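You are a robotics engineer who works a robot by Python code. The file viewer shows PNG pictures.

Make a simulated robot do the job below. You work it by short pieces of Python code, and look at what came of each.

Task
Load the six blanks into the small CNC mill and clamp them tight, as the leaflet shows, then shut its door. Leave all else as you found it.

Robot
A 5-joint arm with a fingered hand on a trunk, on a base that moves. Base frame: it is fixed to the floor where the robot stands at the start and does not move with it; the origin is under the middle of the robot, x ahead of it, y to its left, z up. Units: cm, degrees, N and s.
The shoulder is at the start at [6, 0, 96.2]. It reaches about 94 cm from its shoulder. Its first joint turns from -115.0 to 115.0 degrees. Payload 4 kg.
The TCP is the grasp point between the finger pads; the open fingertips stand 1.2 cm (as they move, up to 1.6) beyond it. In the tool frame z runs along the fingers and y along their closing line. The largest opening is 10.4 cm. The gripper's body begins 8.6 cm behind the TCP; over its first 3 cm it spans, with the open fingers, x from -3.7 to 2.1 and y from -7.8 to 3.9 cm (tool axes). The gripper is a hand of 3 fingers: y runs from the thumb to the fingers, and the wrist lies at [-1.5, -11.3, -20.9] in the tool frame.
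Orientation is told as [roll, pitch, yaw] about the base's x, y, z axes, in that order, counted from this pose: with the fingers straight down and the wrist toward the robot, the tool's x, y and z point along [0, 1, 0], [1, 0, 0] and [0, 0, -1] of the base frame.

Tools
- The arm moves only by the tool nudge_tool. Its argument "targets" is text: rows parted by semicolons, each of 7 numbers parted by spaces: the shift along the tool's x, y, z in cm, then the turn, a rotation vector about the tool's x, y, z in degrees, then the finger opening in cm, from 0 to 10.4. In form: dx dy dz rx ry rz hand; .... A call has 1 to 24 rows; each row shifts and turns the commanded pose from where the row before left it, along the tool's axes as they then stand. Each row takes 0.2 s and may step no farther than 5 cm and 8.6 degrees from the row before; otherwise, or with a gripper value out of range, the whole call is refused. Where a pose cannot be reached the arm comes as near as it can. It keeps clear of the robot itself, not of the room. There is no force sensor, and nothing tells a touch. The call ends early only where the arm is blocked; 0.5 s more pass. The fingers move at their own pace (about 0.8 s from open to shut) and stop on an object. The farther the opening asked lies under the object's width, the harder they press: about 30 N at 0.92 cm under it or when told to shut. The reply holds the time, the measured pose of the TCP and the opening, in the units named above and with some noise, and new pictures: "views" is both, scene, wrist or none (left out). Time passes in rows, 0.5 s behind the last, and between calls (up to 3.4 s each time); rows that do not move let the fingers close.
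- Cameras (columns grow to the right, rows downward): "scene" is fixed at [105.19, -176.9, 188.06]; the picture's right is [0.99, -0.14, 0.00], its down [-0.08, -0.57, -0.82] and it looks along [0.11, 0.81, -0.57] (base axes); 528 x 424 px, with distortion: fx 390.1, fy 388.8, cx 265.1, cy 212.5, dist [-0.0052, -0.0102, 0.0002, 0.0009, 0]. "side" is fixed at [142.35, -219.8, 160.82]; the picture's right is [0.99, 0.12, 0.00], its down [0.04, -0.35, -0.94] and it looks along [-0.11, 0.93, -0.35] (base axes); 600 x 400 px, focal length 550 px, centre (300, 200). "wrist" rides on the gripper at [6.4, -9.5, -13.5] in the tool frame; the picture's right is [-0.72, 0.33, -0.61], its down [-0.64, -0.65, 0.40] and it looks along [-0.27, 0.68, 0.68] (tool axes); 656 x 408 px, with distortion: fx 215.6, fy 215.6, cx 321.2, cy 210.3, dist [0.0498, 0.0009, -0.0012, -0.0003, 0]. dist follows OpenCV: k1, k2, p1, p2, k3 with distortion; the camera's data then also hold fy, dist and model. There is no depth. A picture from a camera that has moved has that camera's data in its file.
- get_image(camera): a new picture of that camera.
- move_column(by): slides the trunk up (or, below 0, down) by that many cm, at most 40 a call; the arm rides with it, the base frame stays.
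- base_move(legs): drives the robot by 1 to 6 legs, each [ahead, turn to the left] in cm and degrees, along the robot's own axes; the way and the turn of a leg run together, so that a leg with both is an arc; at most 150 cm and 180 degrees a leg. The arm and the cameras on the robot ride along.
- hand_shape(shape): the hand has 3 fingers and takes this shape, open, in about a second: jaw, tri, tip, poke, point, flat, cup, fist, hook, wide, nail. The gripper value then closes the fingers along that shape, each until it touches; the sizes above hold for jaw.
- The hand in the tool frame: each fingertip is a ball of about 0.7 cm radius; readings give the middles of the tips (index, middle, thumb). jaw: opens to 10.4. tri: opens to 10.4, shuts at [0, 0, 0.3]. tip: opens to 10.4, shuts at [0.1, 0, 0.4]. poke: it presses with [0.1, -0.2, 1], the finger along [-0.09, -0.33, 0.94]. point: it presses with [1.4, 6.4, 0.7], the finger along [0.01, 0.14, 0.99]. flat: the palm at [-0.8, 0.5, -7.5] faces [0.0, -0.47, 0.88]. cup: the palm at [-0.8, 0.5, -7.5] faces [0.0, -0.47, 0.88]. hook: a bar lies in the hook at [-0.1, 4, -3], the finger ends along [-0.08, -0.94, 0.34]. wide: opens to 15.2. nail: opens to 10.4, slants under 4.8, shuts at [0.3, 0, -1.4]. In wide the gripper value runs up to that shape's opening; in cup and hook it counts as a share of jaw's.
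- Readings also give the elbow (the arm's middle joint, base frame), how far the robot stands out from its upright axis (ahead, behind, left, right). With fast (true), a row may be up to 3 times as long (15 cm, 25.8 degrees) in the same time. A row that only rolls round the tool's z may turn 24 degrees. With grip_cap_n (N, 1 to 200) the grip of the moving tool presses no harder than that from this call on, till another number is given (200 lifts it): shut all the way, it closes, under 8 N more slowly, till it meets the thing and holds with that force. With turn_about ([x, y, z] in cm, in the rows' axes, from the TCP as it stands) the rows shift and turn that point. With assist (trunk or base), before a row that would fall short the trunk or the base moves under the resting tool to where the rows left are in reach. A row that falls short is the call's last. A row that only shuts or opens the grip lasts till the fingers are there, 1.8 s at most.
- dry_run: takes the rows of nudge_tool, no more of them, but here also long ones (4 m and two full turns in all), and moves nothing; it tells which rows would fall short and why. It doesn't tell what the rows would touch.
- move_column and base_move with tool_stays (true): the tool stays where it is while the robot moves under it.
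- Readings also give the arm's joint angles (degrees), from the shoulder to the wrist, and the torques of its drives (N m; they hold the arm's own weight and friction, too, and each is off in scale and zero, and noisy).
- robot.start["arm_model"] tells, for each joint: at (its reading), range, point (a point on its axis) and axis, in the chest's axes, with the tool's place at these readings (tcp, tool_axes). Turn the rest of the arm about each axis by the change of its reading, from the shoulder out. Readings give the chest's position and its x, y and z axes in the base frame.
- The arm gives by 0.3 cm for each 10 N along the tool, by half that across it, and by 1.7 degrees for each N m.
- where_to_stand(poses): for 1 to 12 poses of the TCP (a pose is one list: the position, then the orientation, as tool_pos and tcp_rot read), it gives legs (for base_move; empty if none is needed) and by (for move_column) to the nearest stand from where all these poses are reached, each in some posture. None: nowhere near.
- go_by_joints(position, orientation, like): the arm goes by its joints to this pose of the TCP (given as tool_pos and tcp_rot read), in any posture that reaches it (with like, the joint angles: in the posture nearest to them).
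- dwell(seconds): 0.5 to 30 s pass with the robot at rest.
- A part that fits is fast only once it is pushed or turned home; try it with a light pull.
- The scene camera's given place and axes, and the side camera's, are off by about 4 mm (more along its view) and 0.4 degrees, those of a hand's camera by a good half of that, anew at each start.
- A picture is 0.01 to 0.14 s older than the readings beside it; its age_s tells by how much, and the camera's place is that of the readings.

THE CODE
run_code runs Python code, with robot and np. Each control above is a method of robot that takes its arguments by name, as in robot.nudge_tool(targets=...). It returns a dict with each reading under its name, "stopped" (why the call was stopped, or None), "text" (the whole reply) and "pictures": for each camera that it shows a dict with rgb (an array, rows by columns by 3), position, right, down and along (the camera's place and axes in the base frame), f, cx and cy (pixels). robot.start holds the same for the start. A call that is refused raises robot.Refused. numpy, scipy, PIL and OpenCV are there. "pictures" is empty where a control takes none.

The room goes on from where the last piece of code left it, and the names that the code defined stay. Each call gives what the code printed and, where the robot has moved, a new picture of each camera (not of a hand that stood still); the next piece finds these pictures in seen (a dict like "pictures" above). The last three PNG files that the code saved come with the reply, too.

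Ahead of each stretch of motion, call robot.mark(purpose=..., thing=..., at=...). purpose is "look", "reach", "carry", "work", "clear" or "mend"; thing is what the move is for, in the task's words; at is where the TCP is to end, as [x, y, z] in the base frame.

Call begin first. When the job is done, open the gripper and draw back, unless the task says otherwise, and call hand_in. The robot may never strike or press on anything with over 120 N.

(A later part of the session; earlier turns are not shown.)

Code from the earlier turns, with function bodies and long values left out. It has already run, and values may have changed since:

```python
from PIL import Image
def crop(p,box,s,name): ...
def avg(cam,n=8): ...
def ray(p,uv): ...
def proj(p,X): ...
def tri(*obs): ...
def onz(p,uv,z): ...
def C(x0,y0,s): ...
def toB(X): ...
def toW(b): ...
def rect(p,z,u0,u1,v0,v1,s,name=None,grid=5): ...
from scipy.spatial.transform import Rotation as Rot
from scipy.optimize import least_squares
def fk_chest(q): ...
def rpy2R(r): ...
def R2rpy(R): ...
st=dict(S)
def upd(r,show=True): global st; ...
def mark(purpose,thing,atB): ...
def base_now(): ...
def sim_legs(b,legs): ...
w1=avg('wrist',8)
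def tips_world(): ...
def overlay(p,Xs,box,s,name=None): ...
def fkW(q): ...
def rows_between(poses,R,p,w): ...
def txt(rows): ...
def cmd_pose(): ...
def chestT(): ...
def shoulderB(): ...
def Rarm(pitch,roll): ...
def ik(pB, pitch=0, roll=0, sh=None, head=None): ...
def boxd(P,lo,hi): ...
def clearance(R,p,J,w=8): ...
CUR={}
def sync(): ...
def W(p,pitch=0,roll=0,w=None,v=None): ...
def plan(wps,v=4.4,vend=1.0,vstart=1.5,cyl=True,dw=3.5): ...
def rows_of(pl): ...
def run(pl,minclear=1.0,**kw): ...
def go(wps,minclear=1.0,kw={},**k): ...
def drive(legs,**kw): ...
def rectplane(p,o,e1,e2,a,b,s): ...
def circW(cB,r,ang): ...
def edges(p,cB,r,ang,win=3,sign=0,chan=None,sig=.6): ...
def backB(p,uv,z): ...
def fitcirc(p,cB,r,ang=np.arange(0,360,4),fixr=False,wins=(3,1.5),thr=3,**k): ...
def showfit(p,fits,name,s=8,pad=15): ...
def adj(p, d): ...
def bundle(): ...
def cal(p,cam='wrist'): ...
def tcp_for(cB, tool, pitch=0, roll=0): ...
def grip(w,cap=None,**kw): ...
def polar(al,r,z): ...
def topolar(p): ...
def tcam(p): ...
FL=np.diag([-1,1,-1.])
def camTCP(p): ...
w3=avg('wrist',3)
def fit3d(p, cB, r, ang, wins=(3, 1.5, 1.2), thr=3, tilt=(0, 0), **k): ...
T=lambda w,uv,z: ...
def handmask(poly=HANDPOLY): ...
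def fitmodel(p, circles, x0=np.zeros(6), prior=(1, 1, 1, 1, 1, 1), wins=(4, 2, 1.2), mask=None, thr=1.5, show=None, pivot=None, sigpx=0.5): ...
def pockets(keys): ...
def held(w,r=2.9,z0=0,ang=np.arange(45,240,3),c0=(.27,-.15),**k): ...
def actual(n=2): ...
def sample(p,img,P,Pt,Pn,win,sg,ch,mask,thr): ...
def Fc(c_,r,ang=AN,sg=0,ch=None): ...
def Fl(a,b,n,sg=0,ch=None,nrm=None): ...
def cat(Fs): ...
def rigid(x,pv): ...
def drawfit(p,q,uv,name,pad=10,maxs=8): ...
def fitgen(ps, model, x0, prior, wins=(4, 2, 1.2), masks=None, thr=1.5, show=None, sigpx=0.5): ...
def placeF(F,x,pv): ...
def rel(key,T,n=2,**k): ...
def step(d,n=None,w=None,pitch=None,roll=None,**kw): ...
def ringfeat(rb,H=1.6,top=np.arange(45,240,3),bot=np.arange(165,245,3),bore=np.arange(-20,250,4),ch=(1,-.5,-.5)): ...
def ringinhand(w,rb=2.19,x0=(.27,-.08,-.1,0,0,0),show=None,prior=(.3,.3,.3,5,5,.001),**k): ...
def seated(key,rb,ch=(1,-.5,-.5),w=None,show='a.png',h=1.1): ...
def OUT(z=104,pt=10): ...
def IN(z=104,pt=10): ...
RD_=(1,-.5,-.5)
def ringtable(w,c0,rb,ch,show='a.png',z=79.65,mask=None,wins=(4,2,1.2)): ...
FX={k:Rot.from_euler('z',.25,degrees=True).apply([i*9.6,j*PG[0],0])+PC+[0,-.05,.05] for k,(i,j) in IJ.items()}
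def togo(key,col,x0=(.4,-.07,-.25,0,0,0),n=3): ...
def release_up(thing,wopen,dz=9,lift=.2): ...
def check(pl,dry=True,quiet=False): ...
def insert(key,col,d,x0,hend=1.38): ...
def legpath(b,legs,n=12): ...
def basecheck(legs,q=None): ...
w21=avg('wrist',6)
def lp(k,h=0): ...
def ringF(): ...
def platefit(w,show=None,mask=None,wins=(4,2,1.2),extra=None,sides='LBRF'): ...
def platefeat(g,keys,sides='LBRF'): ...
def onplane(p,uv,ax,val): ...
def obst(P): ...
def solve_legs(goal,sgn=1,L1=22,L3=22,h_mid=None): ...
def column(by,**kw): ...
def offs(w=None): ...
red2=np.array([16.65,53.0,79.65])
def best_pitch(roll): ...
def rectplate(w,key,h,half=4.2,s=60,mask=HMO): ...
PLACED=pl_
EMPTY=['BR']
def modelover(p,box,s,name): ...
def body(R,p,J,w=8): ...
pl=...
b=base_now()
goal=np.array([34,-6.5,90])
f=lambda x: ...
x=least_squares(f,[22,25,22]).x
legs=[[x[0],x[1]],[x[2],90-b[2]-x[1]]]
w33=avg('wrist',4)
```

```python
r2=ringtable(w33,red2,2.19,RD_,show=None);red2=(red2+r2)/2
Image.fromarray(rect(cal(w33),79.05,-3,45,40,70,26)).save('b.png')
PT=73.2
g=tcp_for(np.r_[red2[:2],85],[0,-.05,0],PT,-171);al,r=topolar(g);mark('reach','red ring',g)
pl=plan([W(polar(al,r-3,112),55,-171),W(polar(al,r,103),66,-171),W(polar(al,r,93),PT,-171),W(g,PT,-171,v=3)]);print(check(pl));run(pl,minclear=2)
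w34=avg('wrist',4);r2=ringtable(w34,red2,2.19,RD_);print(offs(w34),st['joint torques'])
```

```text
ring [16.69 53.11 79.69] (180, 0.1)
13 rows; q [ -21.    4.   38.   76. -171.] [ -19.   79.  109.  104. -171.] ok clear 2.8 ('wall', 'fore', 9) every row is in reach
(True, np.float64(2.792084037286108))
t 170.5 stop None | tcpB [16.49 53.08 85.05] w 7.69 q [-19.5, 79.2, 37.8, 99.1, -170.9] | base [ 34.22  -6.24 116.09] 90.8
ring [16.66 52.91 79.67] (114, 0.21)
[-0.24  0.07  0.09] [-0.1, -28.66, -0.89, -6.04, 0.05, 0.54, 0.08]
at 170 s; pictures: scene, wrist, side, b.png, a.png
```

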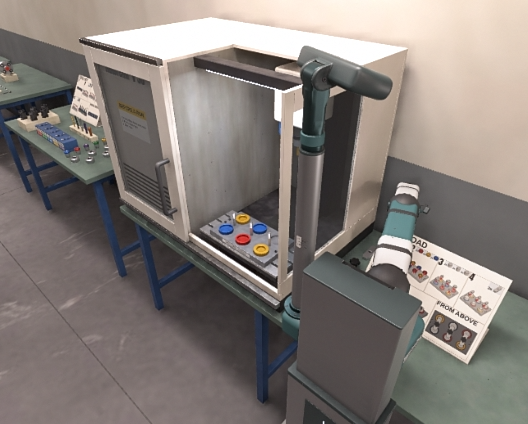

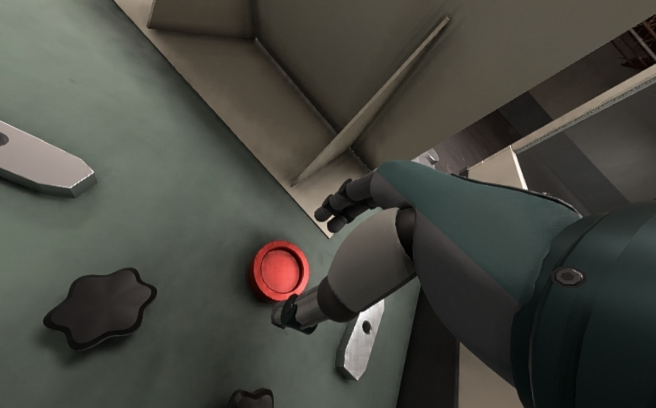

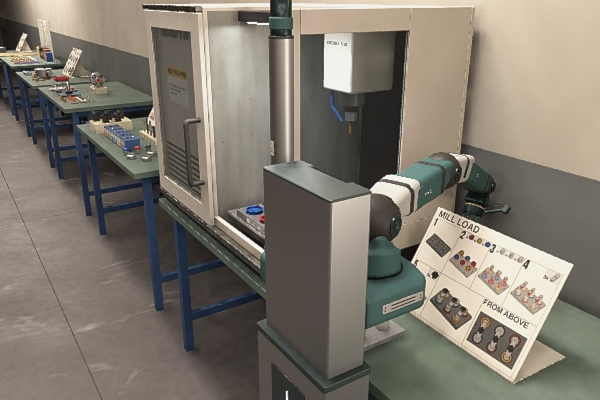

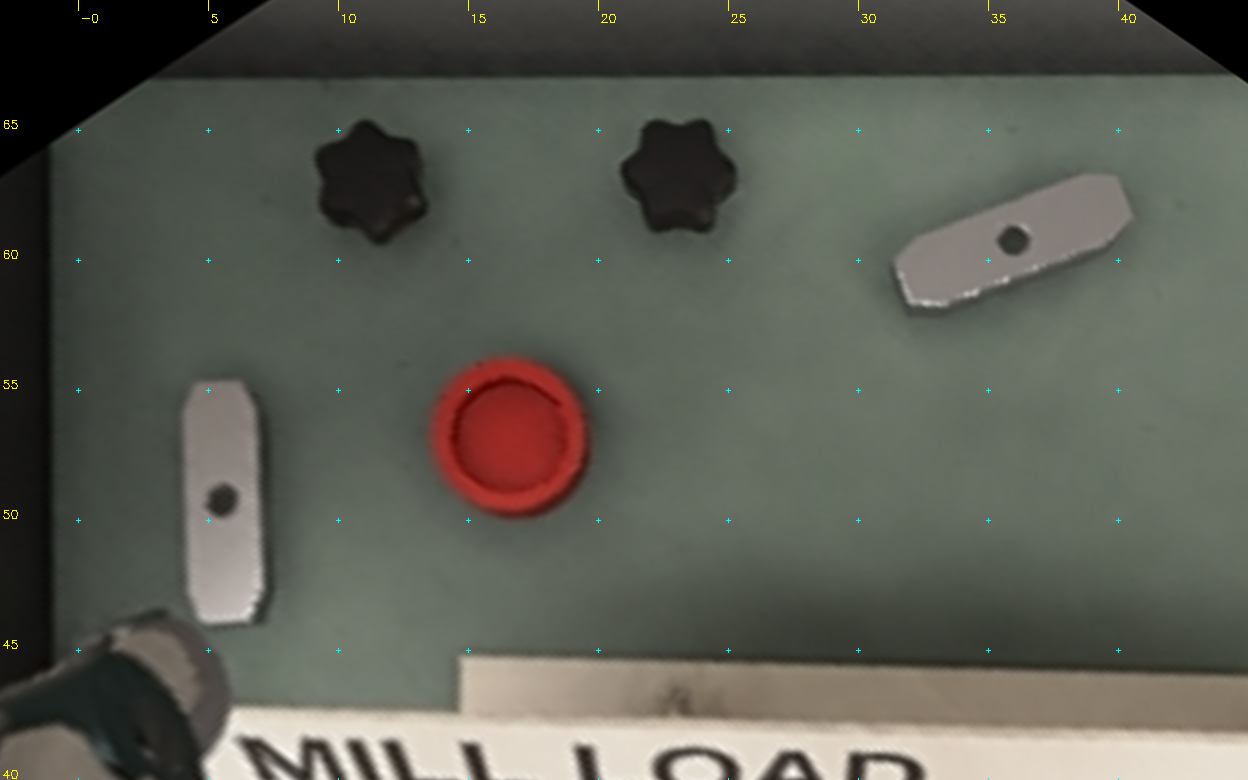

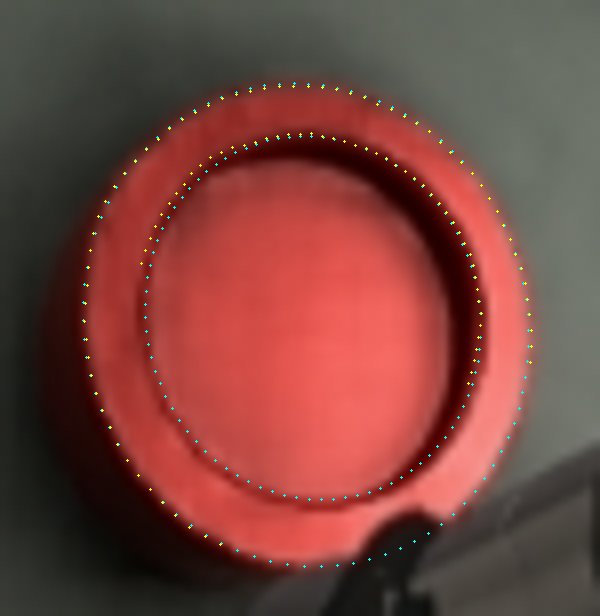

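```python
g=tcp_for(np.r_[r2[:2],79.82],[-.1,-.05,0],PT,-171);mark('reach','red ring',g)
go([W(g,PT,-171,v=1.8,w=7.4)],vend=.6)
print(st['joint torques'])
grip(4.5,15);wg=avg('wrist',2);y,e=ringinhand(wg,2.19,x0=(0,-.05,-.2,0,-5,0),show='a.png');print(y,e)
assert 4.7<st['width']<5.5
al,r=topolar(CUR['p']);mark('carry','red ring',FX['BR']+[0,0,2.3])
go([W(CUR['p']+[0,0,2.5],PT,-171,v=1.6),W(CUR['p']+[0,0,6],PT,-171)],vstart=.6,vend=2)
y,e=ringinhand(avg('wrist',2),2.19,x0=y);print(y,e,st['width'])
pl=plan([W(polar(al,r,94),PT,-171),W(polar(al,r,104),65,-171),W(polar(al,r-4,113),50,-160),W(polar(al-3,44,117),30,-100),W(polar(al-8,38,117),10,-25),W(polar(al-10,37,116),0,9)],vstart=2,vend=1.5,v=4.6);print(check(pl))
```

```text
t 171.8 stop None | tcpB [16.73 53.07 79.86] w 7.5 q [-19.4, 86.7, 31.5, 97.9, -171.0] | base [ 34.22  -6.24 116.09] 90.8
[0.36, -28.64, -0.95, -6.54, 0.06, 0.57, 0.06]
t 173.1 stop None | tcpB [16.73 53.08 79.88] w 4.99 q [-19.4, 86.7, 31.6, 97.9, -171.0] | base [ 34.22  -6.24 116.09] 90.8
tips [[0.61, 3.2, 0.37], [-1.09, 3.11, 0.39], [-0.04, -3.45, 0.36]]
[-0.11 -0.13 -0.1  -0.46 -6.71 -0.  ] (131, 0.22)
t 174.4 stop None | tcpB [16.87 52.96 85.8 ] w 4.96 q [-19.4, 76.8, 41.2, 98.0, -171.0] | base [ 34.22  -6.24 116.09] 90.8
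[-0.15 -0.21 -0.01 -2.52 -7.11 -0.  ] (131, 0.22) 4.96
33 rows; q [ -21.  -20.   42.   26. -171.] [ -4.  74. 136. 104.   9.] LIMIT clear 2.9 ('wall', 'fore', 1) would fall short: row 23, 24 (row 23: joint 2 at its end (1 is at the shoulder); short by 0.5 cm and 7.0 degrees; the last pose is in reach with the trunk moved by 5.0 cm; with assist the robot looks 
(False, np.float64(2.9030091326602006))
at 174 s; pictures: scene, wrist, side, a.png
```

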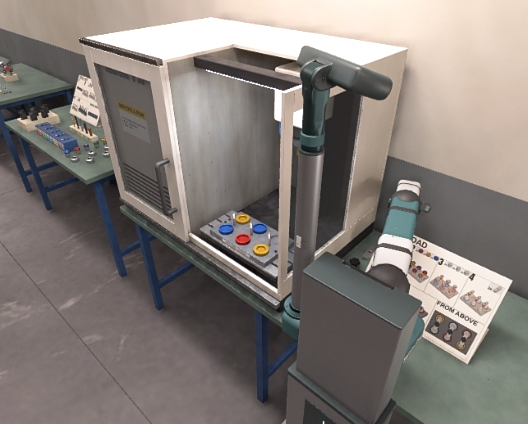

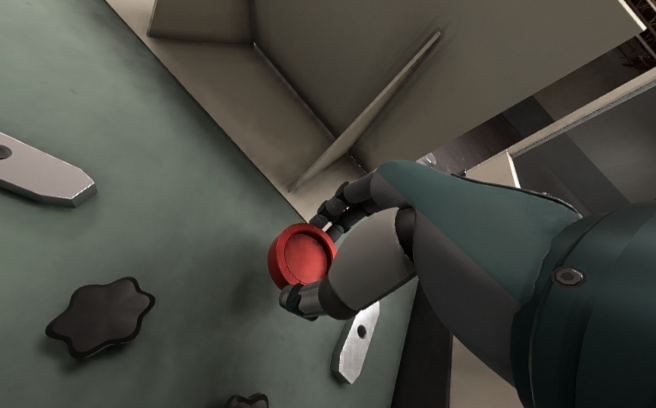

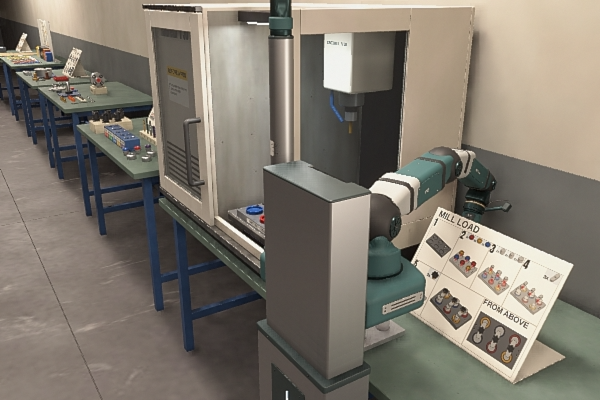

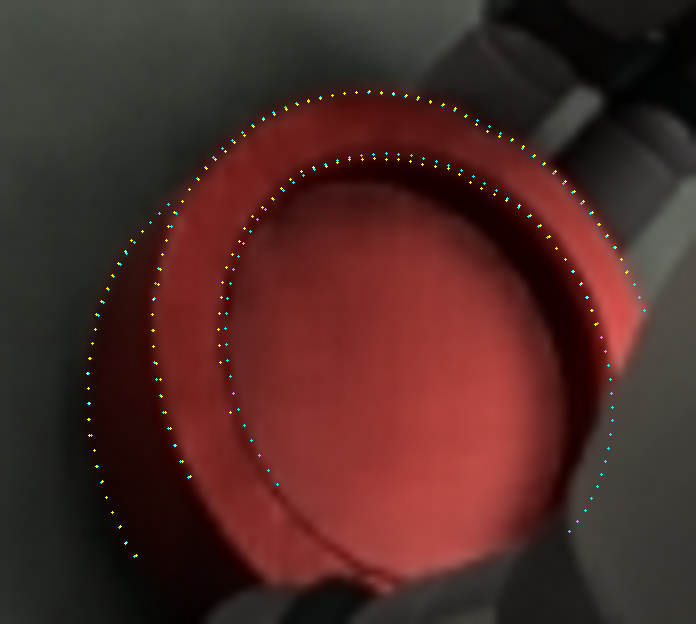

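```python
pl=plan([W(polar(al,r,94),PT,-171),W(polar(al,r,104),65,-171),W(polar(al,r-4,113),50,-160),W(polar(al+2,45,116),30,-100),W(polar(al+4,41,114),10,-25),W(polar(al+5,40,112),0,10)],vstart=2,vend=1.5,v=4.7);print(check(pl));run(pl,minclear=2)
y,e=ringinhand(avg('wrist',2),2.19,x0=y);print(y,e,st['width']);assert abs(st['width']-4.9)<.2
b=base_now();goal=np.array([10.3-6*np.cos(np.radians(50)),-43-6*np.sin(np.radians(50)),50])
mk=lambda x:[[-x[0],x[1]],[-x[2],50-b[2]-x[1]]]
x=least_squares(lambda x:np.r_[sim_legs(b,mk(x))[:2]-goal[:2],(x[0]-x[2])*.05],[25,-50,25]).x;legs=mk(x);print(legs,basecheck(legs))
P=legpath(b,legs);hh=np.radians(P[:,2]);print('column corner v max',(P[:,1]-2*np.sin(hh)+14*np.abs(np.cos(hh))).max())
```

```text
30 rows; q [ -24.  -11.   42.   18. -171.] [-19.  74. 136. 104.  10.] ok clear 2.9 ('wall', 'fore', 1) every row is in reach
(True, np.float64(2.9028978446147407))
t 181.4 stop None | tcpB [ 18.42  36.62 112.16] w 4.98 q [-19.3, -11.4, 136.2, 18.1, 10.3] | base [ 34.22  -6.24 116.09] 90.8
[-0.05 -0.07 -0.37  1.26 -6.98 -0.  ] (141, 0.28) 4.98
end [  6.44 -47.6   50.  ] legs clear 5.7 arm clear (np.float64(6.029873714404271), 'leaflet', 'finger')
[[np.float64(-25.701368865346016), np.float64(-48.66075191683078)], [np.float64(-25.701368865346016), np.float64(7.860751916830786)]] (np.float64(5.746517895826519), np.float64(6.029873714404271))
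column corner v max -8.042993384684411
at 181 s; pictures: scene, wrist, side
```

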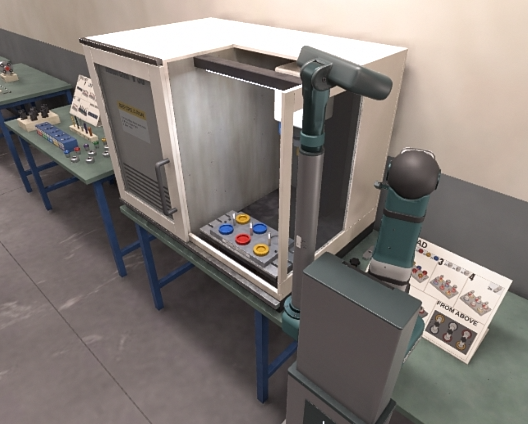

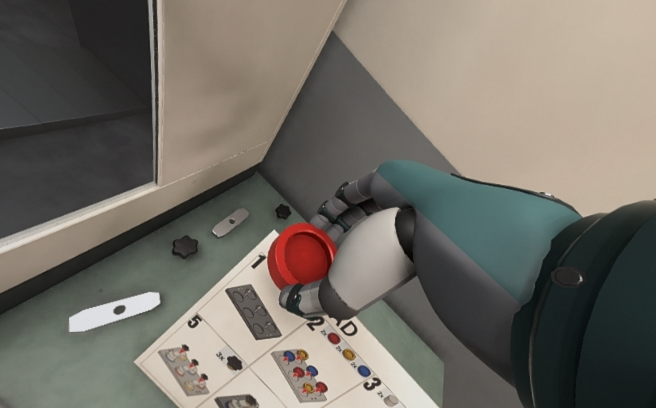

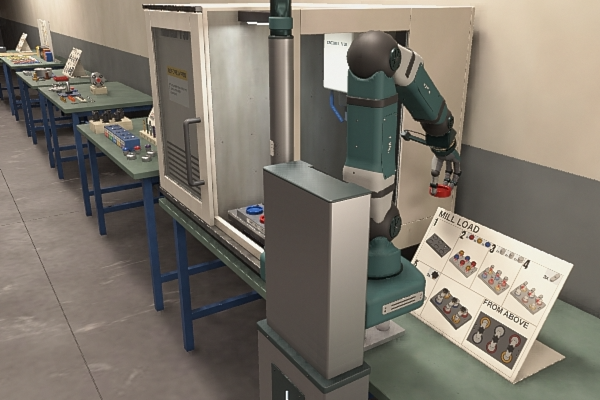

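```python
w35=avg('wrist',4)
drive(legs)
y,e=ringinhand(avg('wrist',3),2.19,x0=y);print(y,e,st['width'])
ax=FL@Rot.from_rotvec(y[3:],degrees=True).apply([0,0,1.])
for roll in (9,10,11,12): print(roll,Rarm(0,roll)@ax)
RO=10.5;g=tcp_for(FX['BR']+[0,0,2.2],FL@y[:3],0,RO);al,r=topolar(g);R,q,J=ik(g,0,RO);print(al,r,clearance(R,g,J,6))
ge=g-[0,0,1.0]
for hz in (1.0,3,6.1): print('stud in tool',R.T@(FX['SR']+[0,0,hz]-ge))
ap,rp=topolar([-1.8,0,0])
pl=plan([W(polar(90,37,108),0,RO),W(polar(ap,36,105),0,RO),W(polar(al+2.5,47,103.5),0,RO),W(polar(al+.7,r-3,102.3),0,RO),W(g+[0,0,6],0,RO,v=2.5)],vend=1);print(check(pl))
```

```text
t 185.6 stop None | tcpB [ 21.89  -4.06 112.12] w 4.98 q [-19.3, -11.3, 136.2, 18.1, 10.2] | base [  7.3  -47.06 116.04] 52.1
[-0.01  0.02 -0.52  1.63 -5.81 -0.  ] (140, 0.23) 4.98
9 [-0.02  0.01  1.  ]
10 [-0.02 -0.    1.  ]
11 [-0.02 -0.01  1.  ]
12 [-0.02 -0.02  1.  ]
115.76200638927719 66.8701527668577 (np.float64(0.6373177767586578), 'right wall', 'fore')
stud in tool [ 1.22 -4.52  0.89]
stud in tool [ 1.44 -4.53 -1.09]
stud in tool [ 1.78 -4.56 -4.18]
15 rows; q [-64. -12.  87.   2.  10.] [-22.  39. 148.  17.  10.] LIMIT clear 0.7 ('right wall', 'fore', 14) would fall short: row 5 (row 5: joint 3 at its end (1 is at the shoulder); short by 1.1 cm and 2.0 degrees; another posture of the arm reaches the last pose; with assist the robot looks for a place fr
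(False, np.float64(0.659856222539073))
at 186 s; pictures: scene, wrist, side
```

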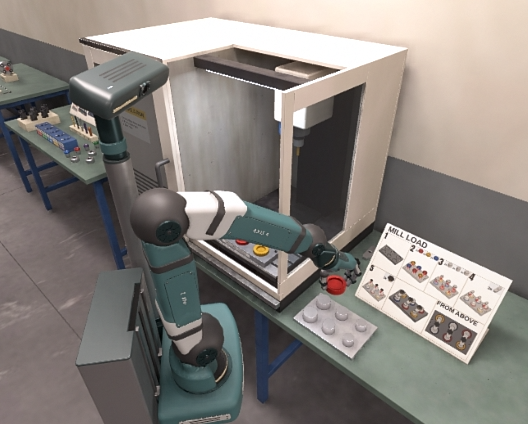

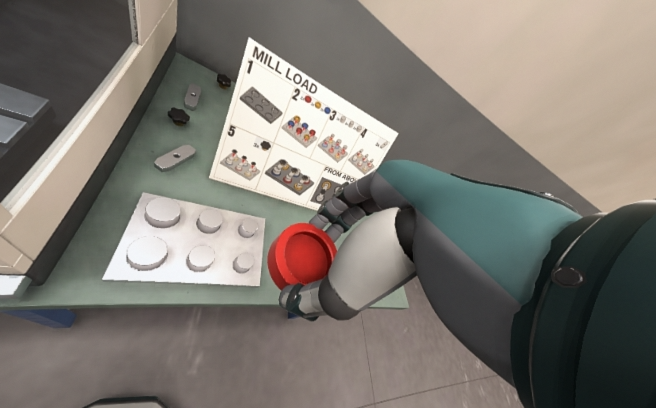

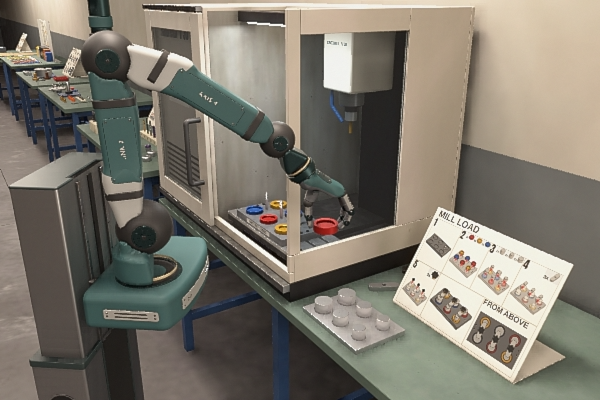

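```python
w36=avg('wrist',4)
column(-6)
pl=plan([W(polar(88,36,105.5),4,RO),W(polar(ap,33,105.5),11,RO),W(polar(al+3.5,46,103.5),3,RO),W(polar(al+1.5,r-4,102.3),0,RO),W(g+[-.3,-.1,5.5],0,RO,v=2)],vend=.8);print(check(pl));run(pl,minclear=.8)
d,h,w37=togo('BR','red',x0=y);print(offs(w37))
scq=avg('scene',2);crop(scq,(220,160,320,280),8,'a.png');crop(w37,(200,180,380,350),5,'b.png')
```

```text
t 186.9 stop None | tcpB [ 21.87  -4.   106.13] w 4.98 q [-19.3, -11.3, 136.1, 18.2, 10.2] | base [  7.3  -47.06 110.04] 52.1
17 rows; q [-65. -17.  85.  17.  10.] [-22.  35. 140.  32.  10.] ok clear 0.9 ('right wall', 'fore', 16) every row is in reach
(True, np.float64(0.8712561065114217))
t 190.8 stop None | tcpB [-18.09  17.5  100.65] w 4.95 q [-62.1, 34.7, 85.2, 22.9, 10.4] | base [  7.3  -47.06 110.04] 52.1
BR foot to go (tool) [-1.    0.1   6.02] ring [-0.01  0.03 -0.5   1.8  -4.62] (137, 0.22) plate (470, 0.22) TCP above plate 8.18 torq [-0.4, -23.51]
[ 0.13 -0.15  0.01]
at 191 s; pictures: scene, wrist, side, a.png, b.png
```

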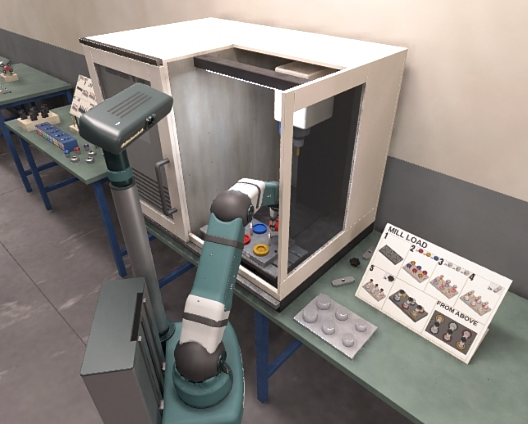

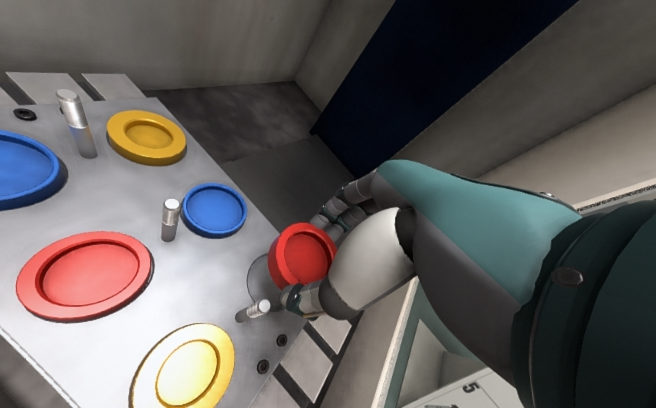

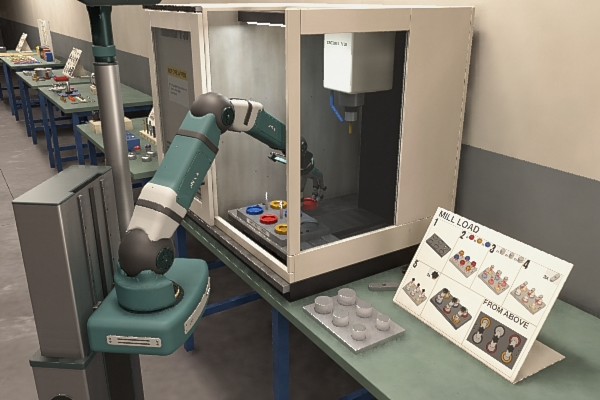

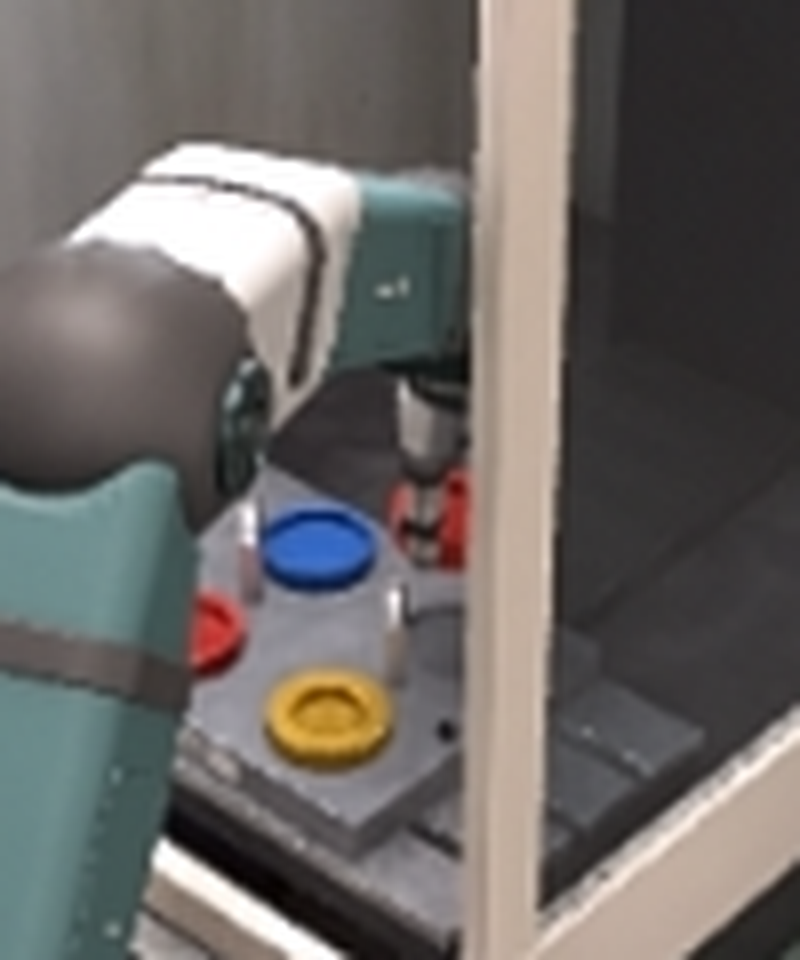

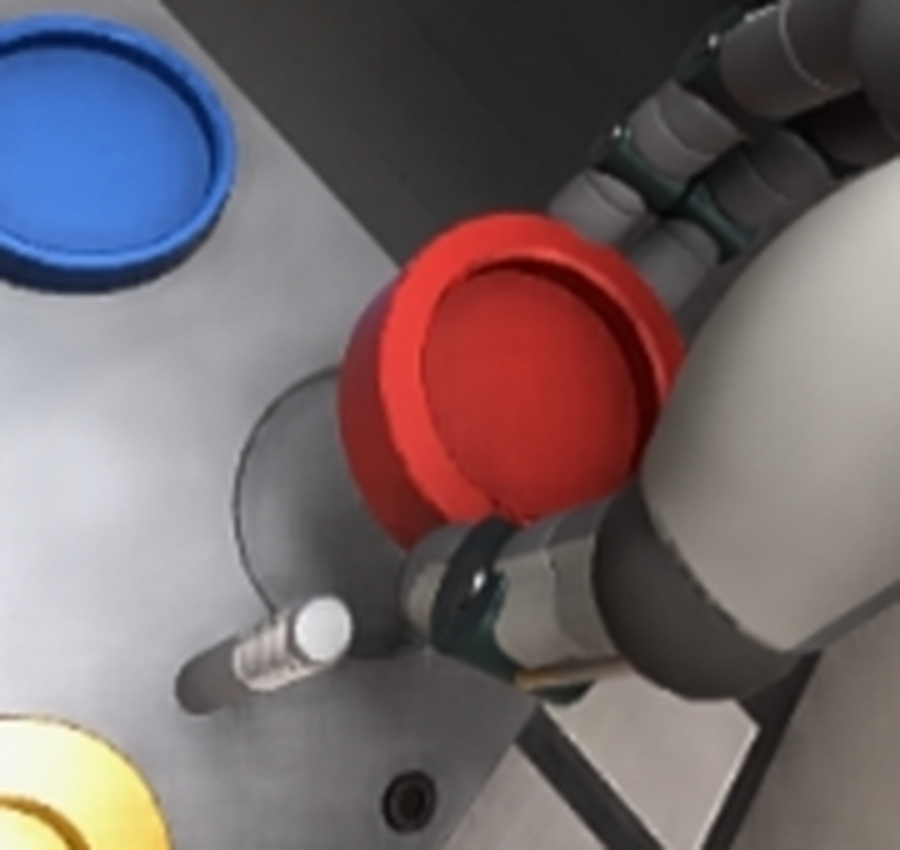

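```python
p1=CUR['p']+[d[0],d[1],0]
go([W(p1+[0,0,-.8],0,RO,v=1),W(p1+[0,0,d[2]+.5],0,RO,v=1.4)],vstart=.6,vend=.5,minclear=.3)
d,h,w38=togo('BR','red',x0=y);print(d,st['fingertips'],st['joint torques']);crop(w38,(230,180,380,330),6,'b.png')
```

```text
t 192.2 stop None | tcpB [-17.87  18.08  95.08] w 4.95 q [-61.7, 39.5, 86.8, 16.6, 10.5] | base [  7.3  -47.06 110.04] 52.1
BR foot to go (tool) [-0.03 -0.25  0.64] ring [ 0.01  0.06 -0.56  1.61 -4.58] (136, 0.27) plate (377, 0.23) TCP above plate 2.80 torq [-0.12, -24.81]
[ 0.03 -0.26 -0.64] [[0.61, 3.2, 0.37], [-1.09, 3.11, 0.39], [0.05, -3.55, 0.27]] [-0.12, -24.81, -0.9, -7.36, 0.08, -0.91, 0.12]
at 192 s; pictures: scene, wrist, side, b.png
```

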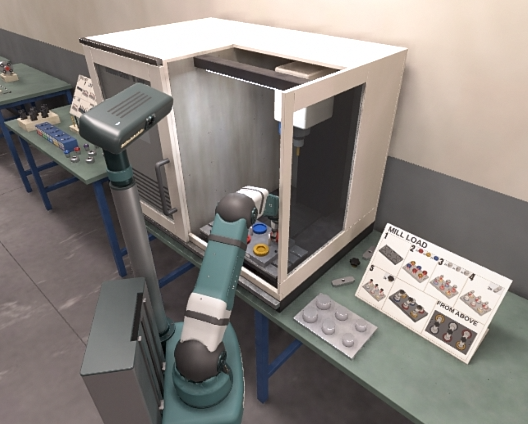

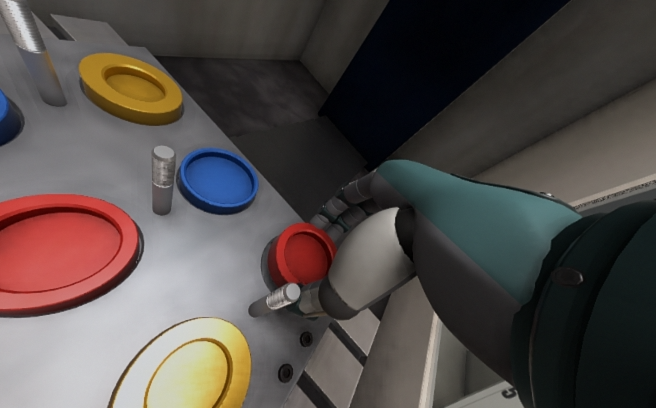

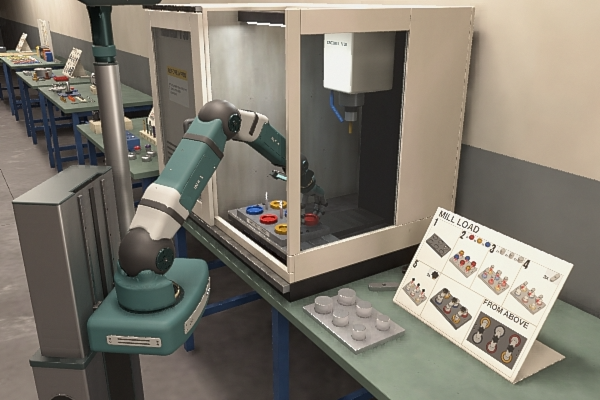

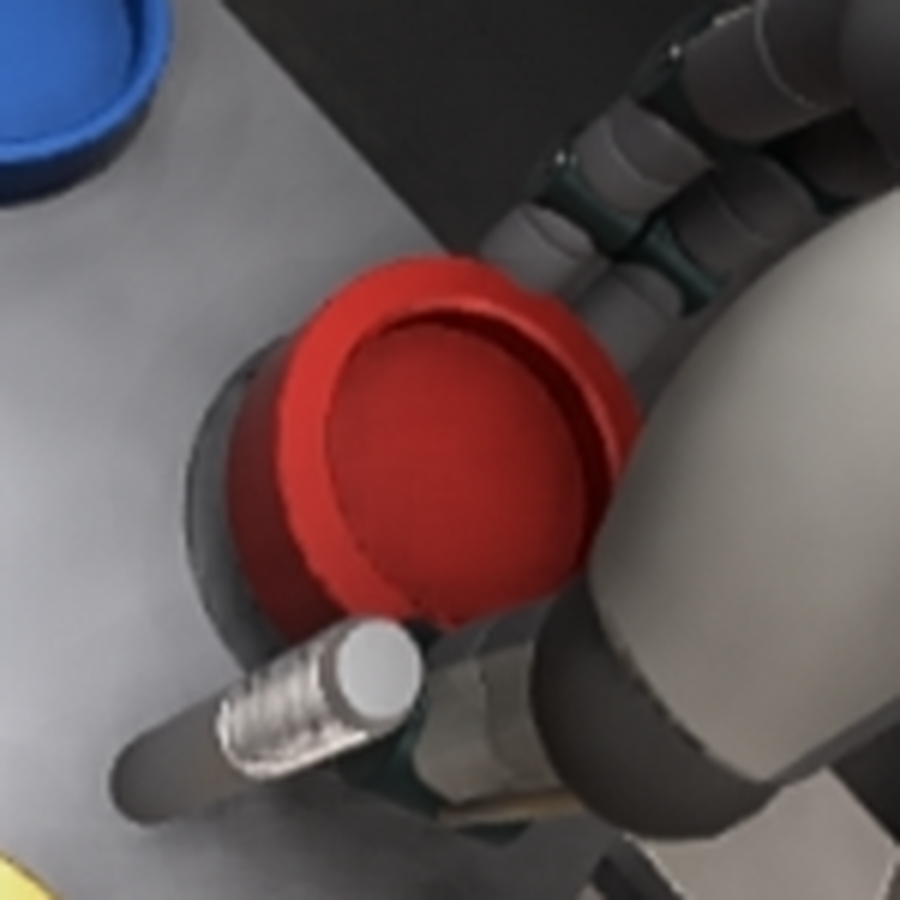

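```python
step([.06,-.18,-.5],2)
d,h,w39=togo('BR','red',x0=y);print(d)
if np.hypot(*d[:2])<.16:
    step([d[0]*.6,d[1]*.6,1.5-h],2);d,h,w39=togo('BR','red',x0=y)
print(st['joint torques']);crop(w39,(230,180,380,330),6,'b.png')
```

```text
t 193.1 stop None | tcpB [-17.83  17.8   94.55] w 4.95 q [-61.8, 39.7, 87.6, 15.6, 10.5] | base [  7.3  -47.06 110.04] 52.1
BR foot to go (tool) [-0.02 -0.02  0.15] ring [ 0.    0.04 -0.53  1.36 -4.59] (135, 0.3) plate (366, 0.25) TCP above plate 2.28 torq [0.18, -24.78]
[ 0.01 -0.02 -0.15]
t 193.7 stop None | tcpB [-17.91  17.68  93.99] w 4.95 q [-61.8, 40.2, 87.6, 14.9, 10.6] | base [  7.3  -47.06 110.05] 52.1
BR foot to go (tool) [-0.01 -0.04 -0.29] ring [ 0.02  0.06 -0.47  0.93 -4.26] (135, 0.2) plate (370, 0.24) TCP above plate 1.78 torq [-1.7, -20.63]
[-1.7, -20.63, -0.89, -4.42, 0.07, 0.11, 0.09]
at 194 s; pictures: scene, wrist, side, b.png
```

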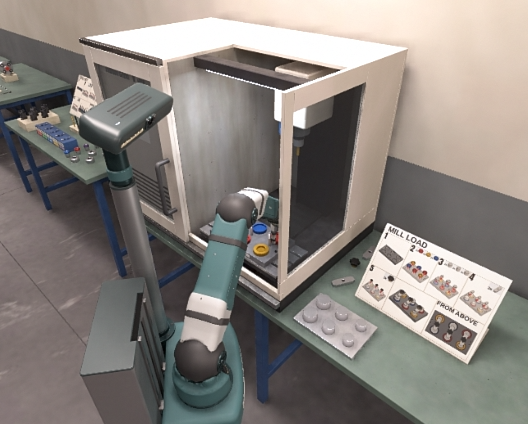

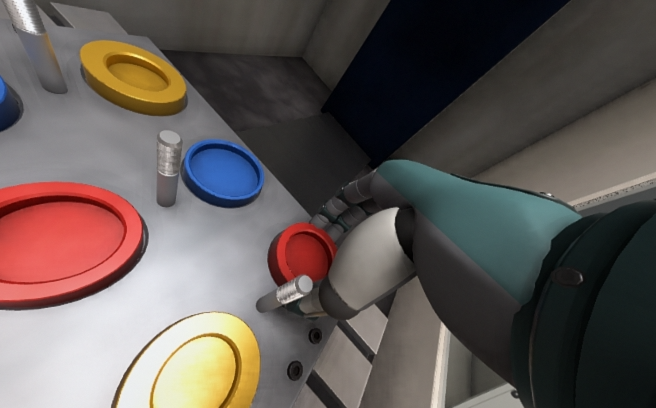

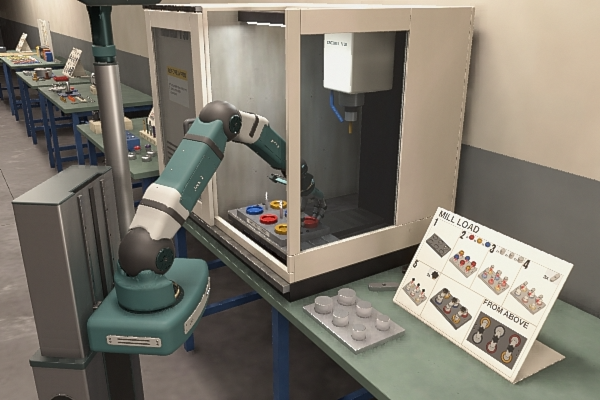

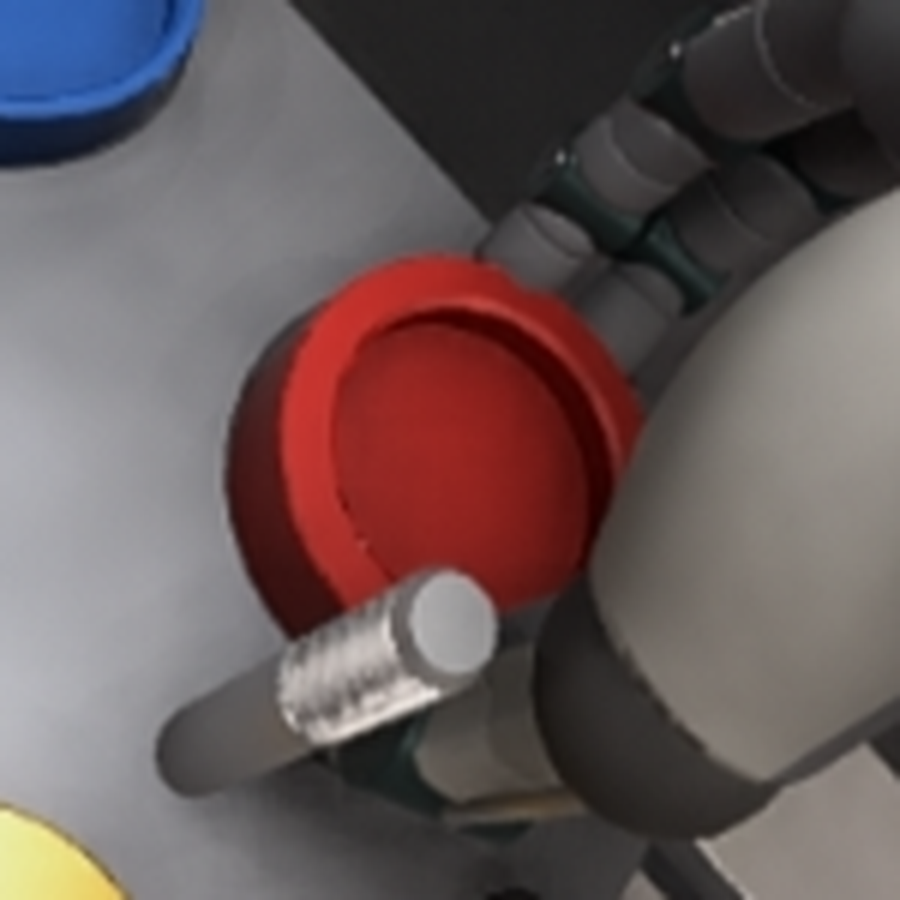

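```python
xv=CUR['R'][:,0]*[1,1,0];step(-.16*xv,1)
d,h,w39=togo('BR','red',x0=y);print(st['joint torques'],st['fingertips']);crop(w39,(230,180,380,330),6,'b.png')
```

```text
t 194.3 stop None | tcpB [-17.61  17.78  93.93] w 4.94 q [-61.7, 40.2, 87.8, 14.7, 10.5] | base [  7.3  -47.06 110.03] 52.1
BR foot to go (tool) [ 0.14 -0.22 -0.68] ring [ 0.06  0.23 -0.68  2.14 -4.14] (135, 0.22) plate (357, 0.26) TCP above plate 1.59 torq [1.07, -21.94]
[1.07, -21.94, -0.83, -5.41, 0.06, -0.1, -0.01] [[0.61, 3.2, 0.37], [-1.09, 3.11, 0.39], [0.04, -3.43, 0.24]]
at 194 s; pictures: scene, wrist, side, b.png
```

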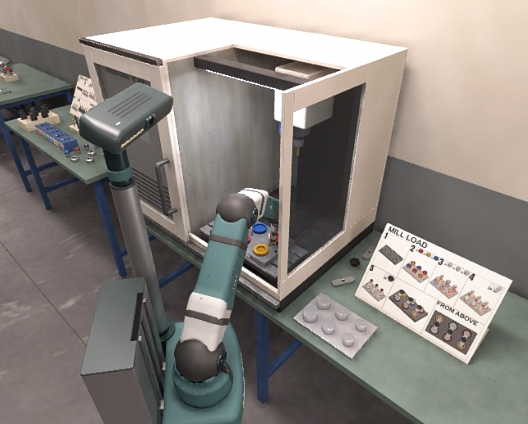

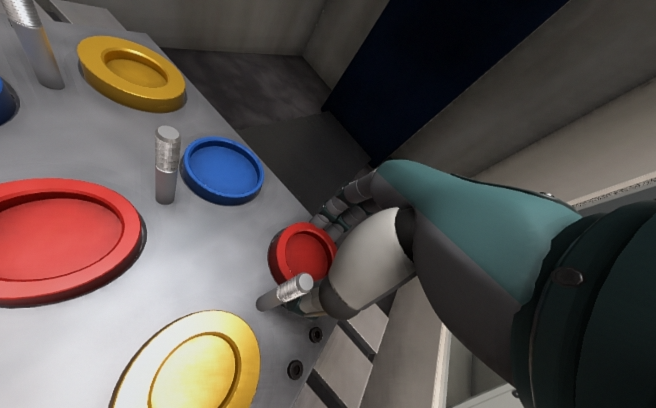

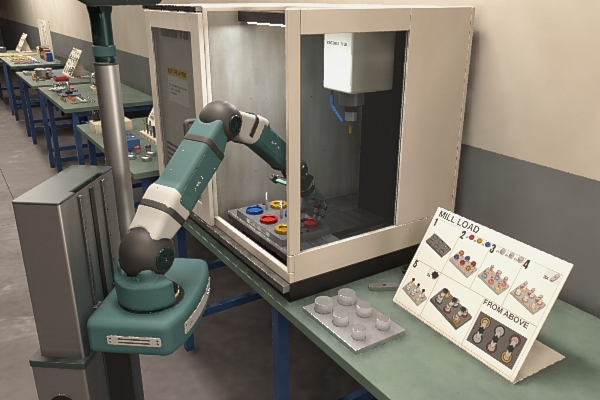

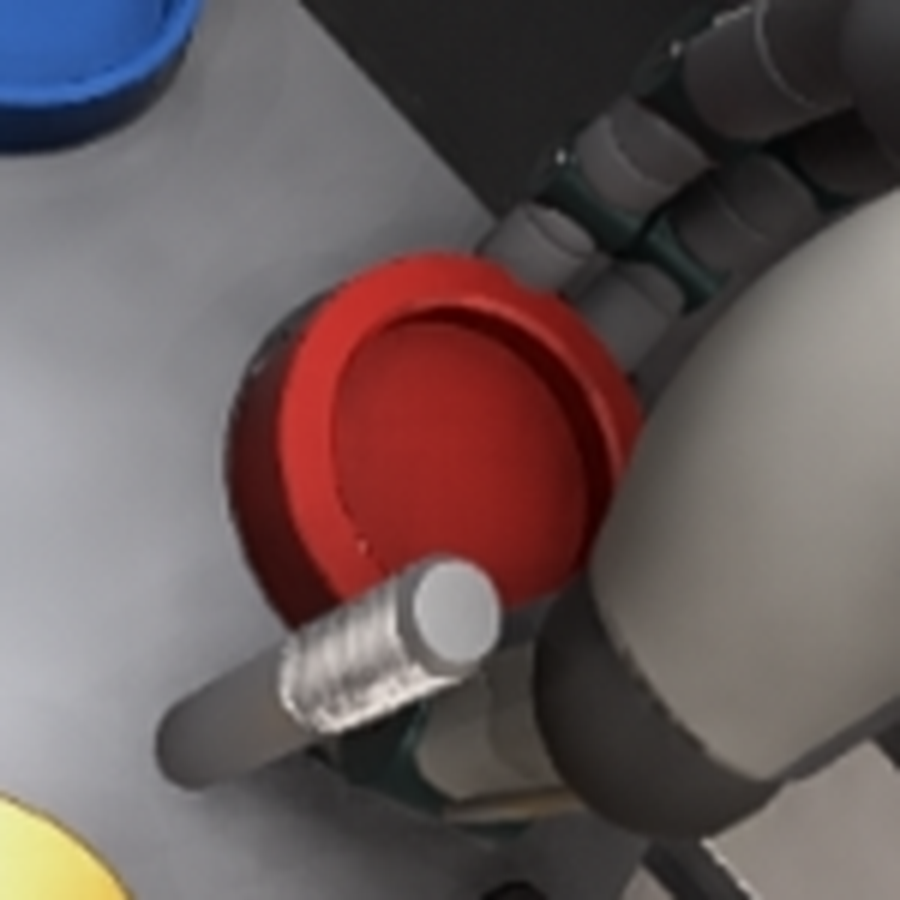

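```python
mark('clear','red ring',CUR['p']+[0,0,9]);p0=CUR['p'].copy()
pl=plan([W(p0+[0,0,.25],0,RO,w=6.3,v=.5),W(p0+[0,0,2.2],0,RO,v=1.6),W(p0+[0,0,6],0,RO,v=2),W(p0+[-.5,-.2,9],0,RO)],vstart=.5,vend=1.2);run(pl,minclear=.3)
EMPTY.remove('BR');w40=seated('BR',2.19);PLACED['BR']='red'
Image.fromarray(np.hstack([rectplate(w40,k,1.1,s=48) for k in ('BR','FR','BM')])).save('a.png')
ims=[rect(cal(w),z,2,30,-1,19,22,grid=5) for w,z in ((w36,79.3),(w36,82.3),(w21,82.3),(w1,82.3))]
Image.fromarray(np.vstack([np.hstack(ims[:2]),np.hstack(ims[2:])])).save('b.png');crop(w3,(0,20,200,340),4,'c.png')
```

```text
t 196.8 stop None | tcpB [-18.18  17.32 102.84] w 6.37 q [-62.2, 33.0, 84.4, 25.4, 10.5] | base [  7.3  -47.06 110.04] 52.1
BR plate [-0.   -0.15 -0.04 -0.24 -0.05  0.26] (450, 0.29) ring top off centre [ 0.03 -0.01  1.1 ] tilt [1.16 0.5 ] (117, 0.18)
at 197 s; pictures: scene, wrist, side, a.png, b.png, c.png
```

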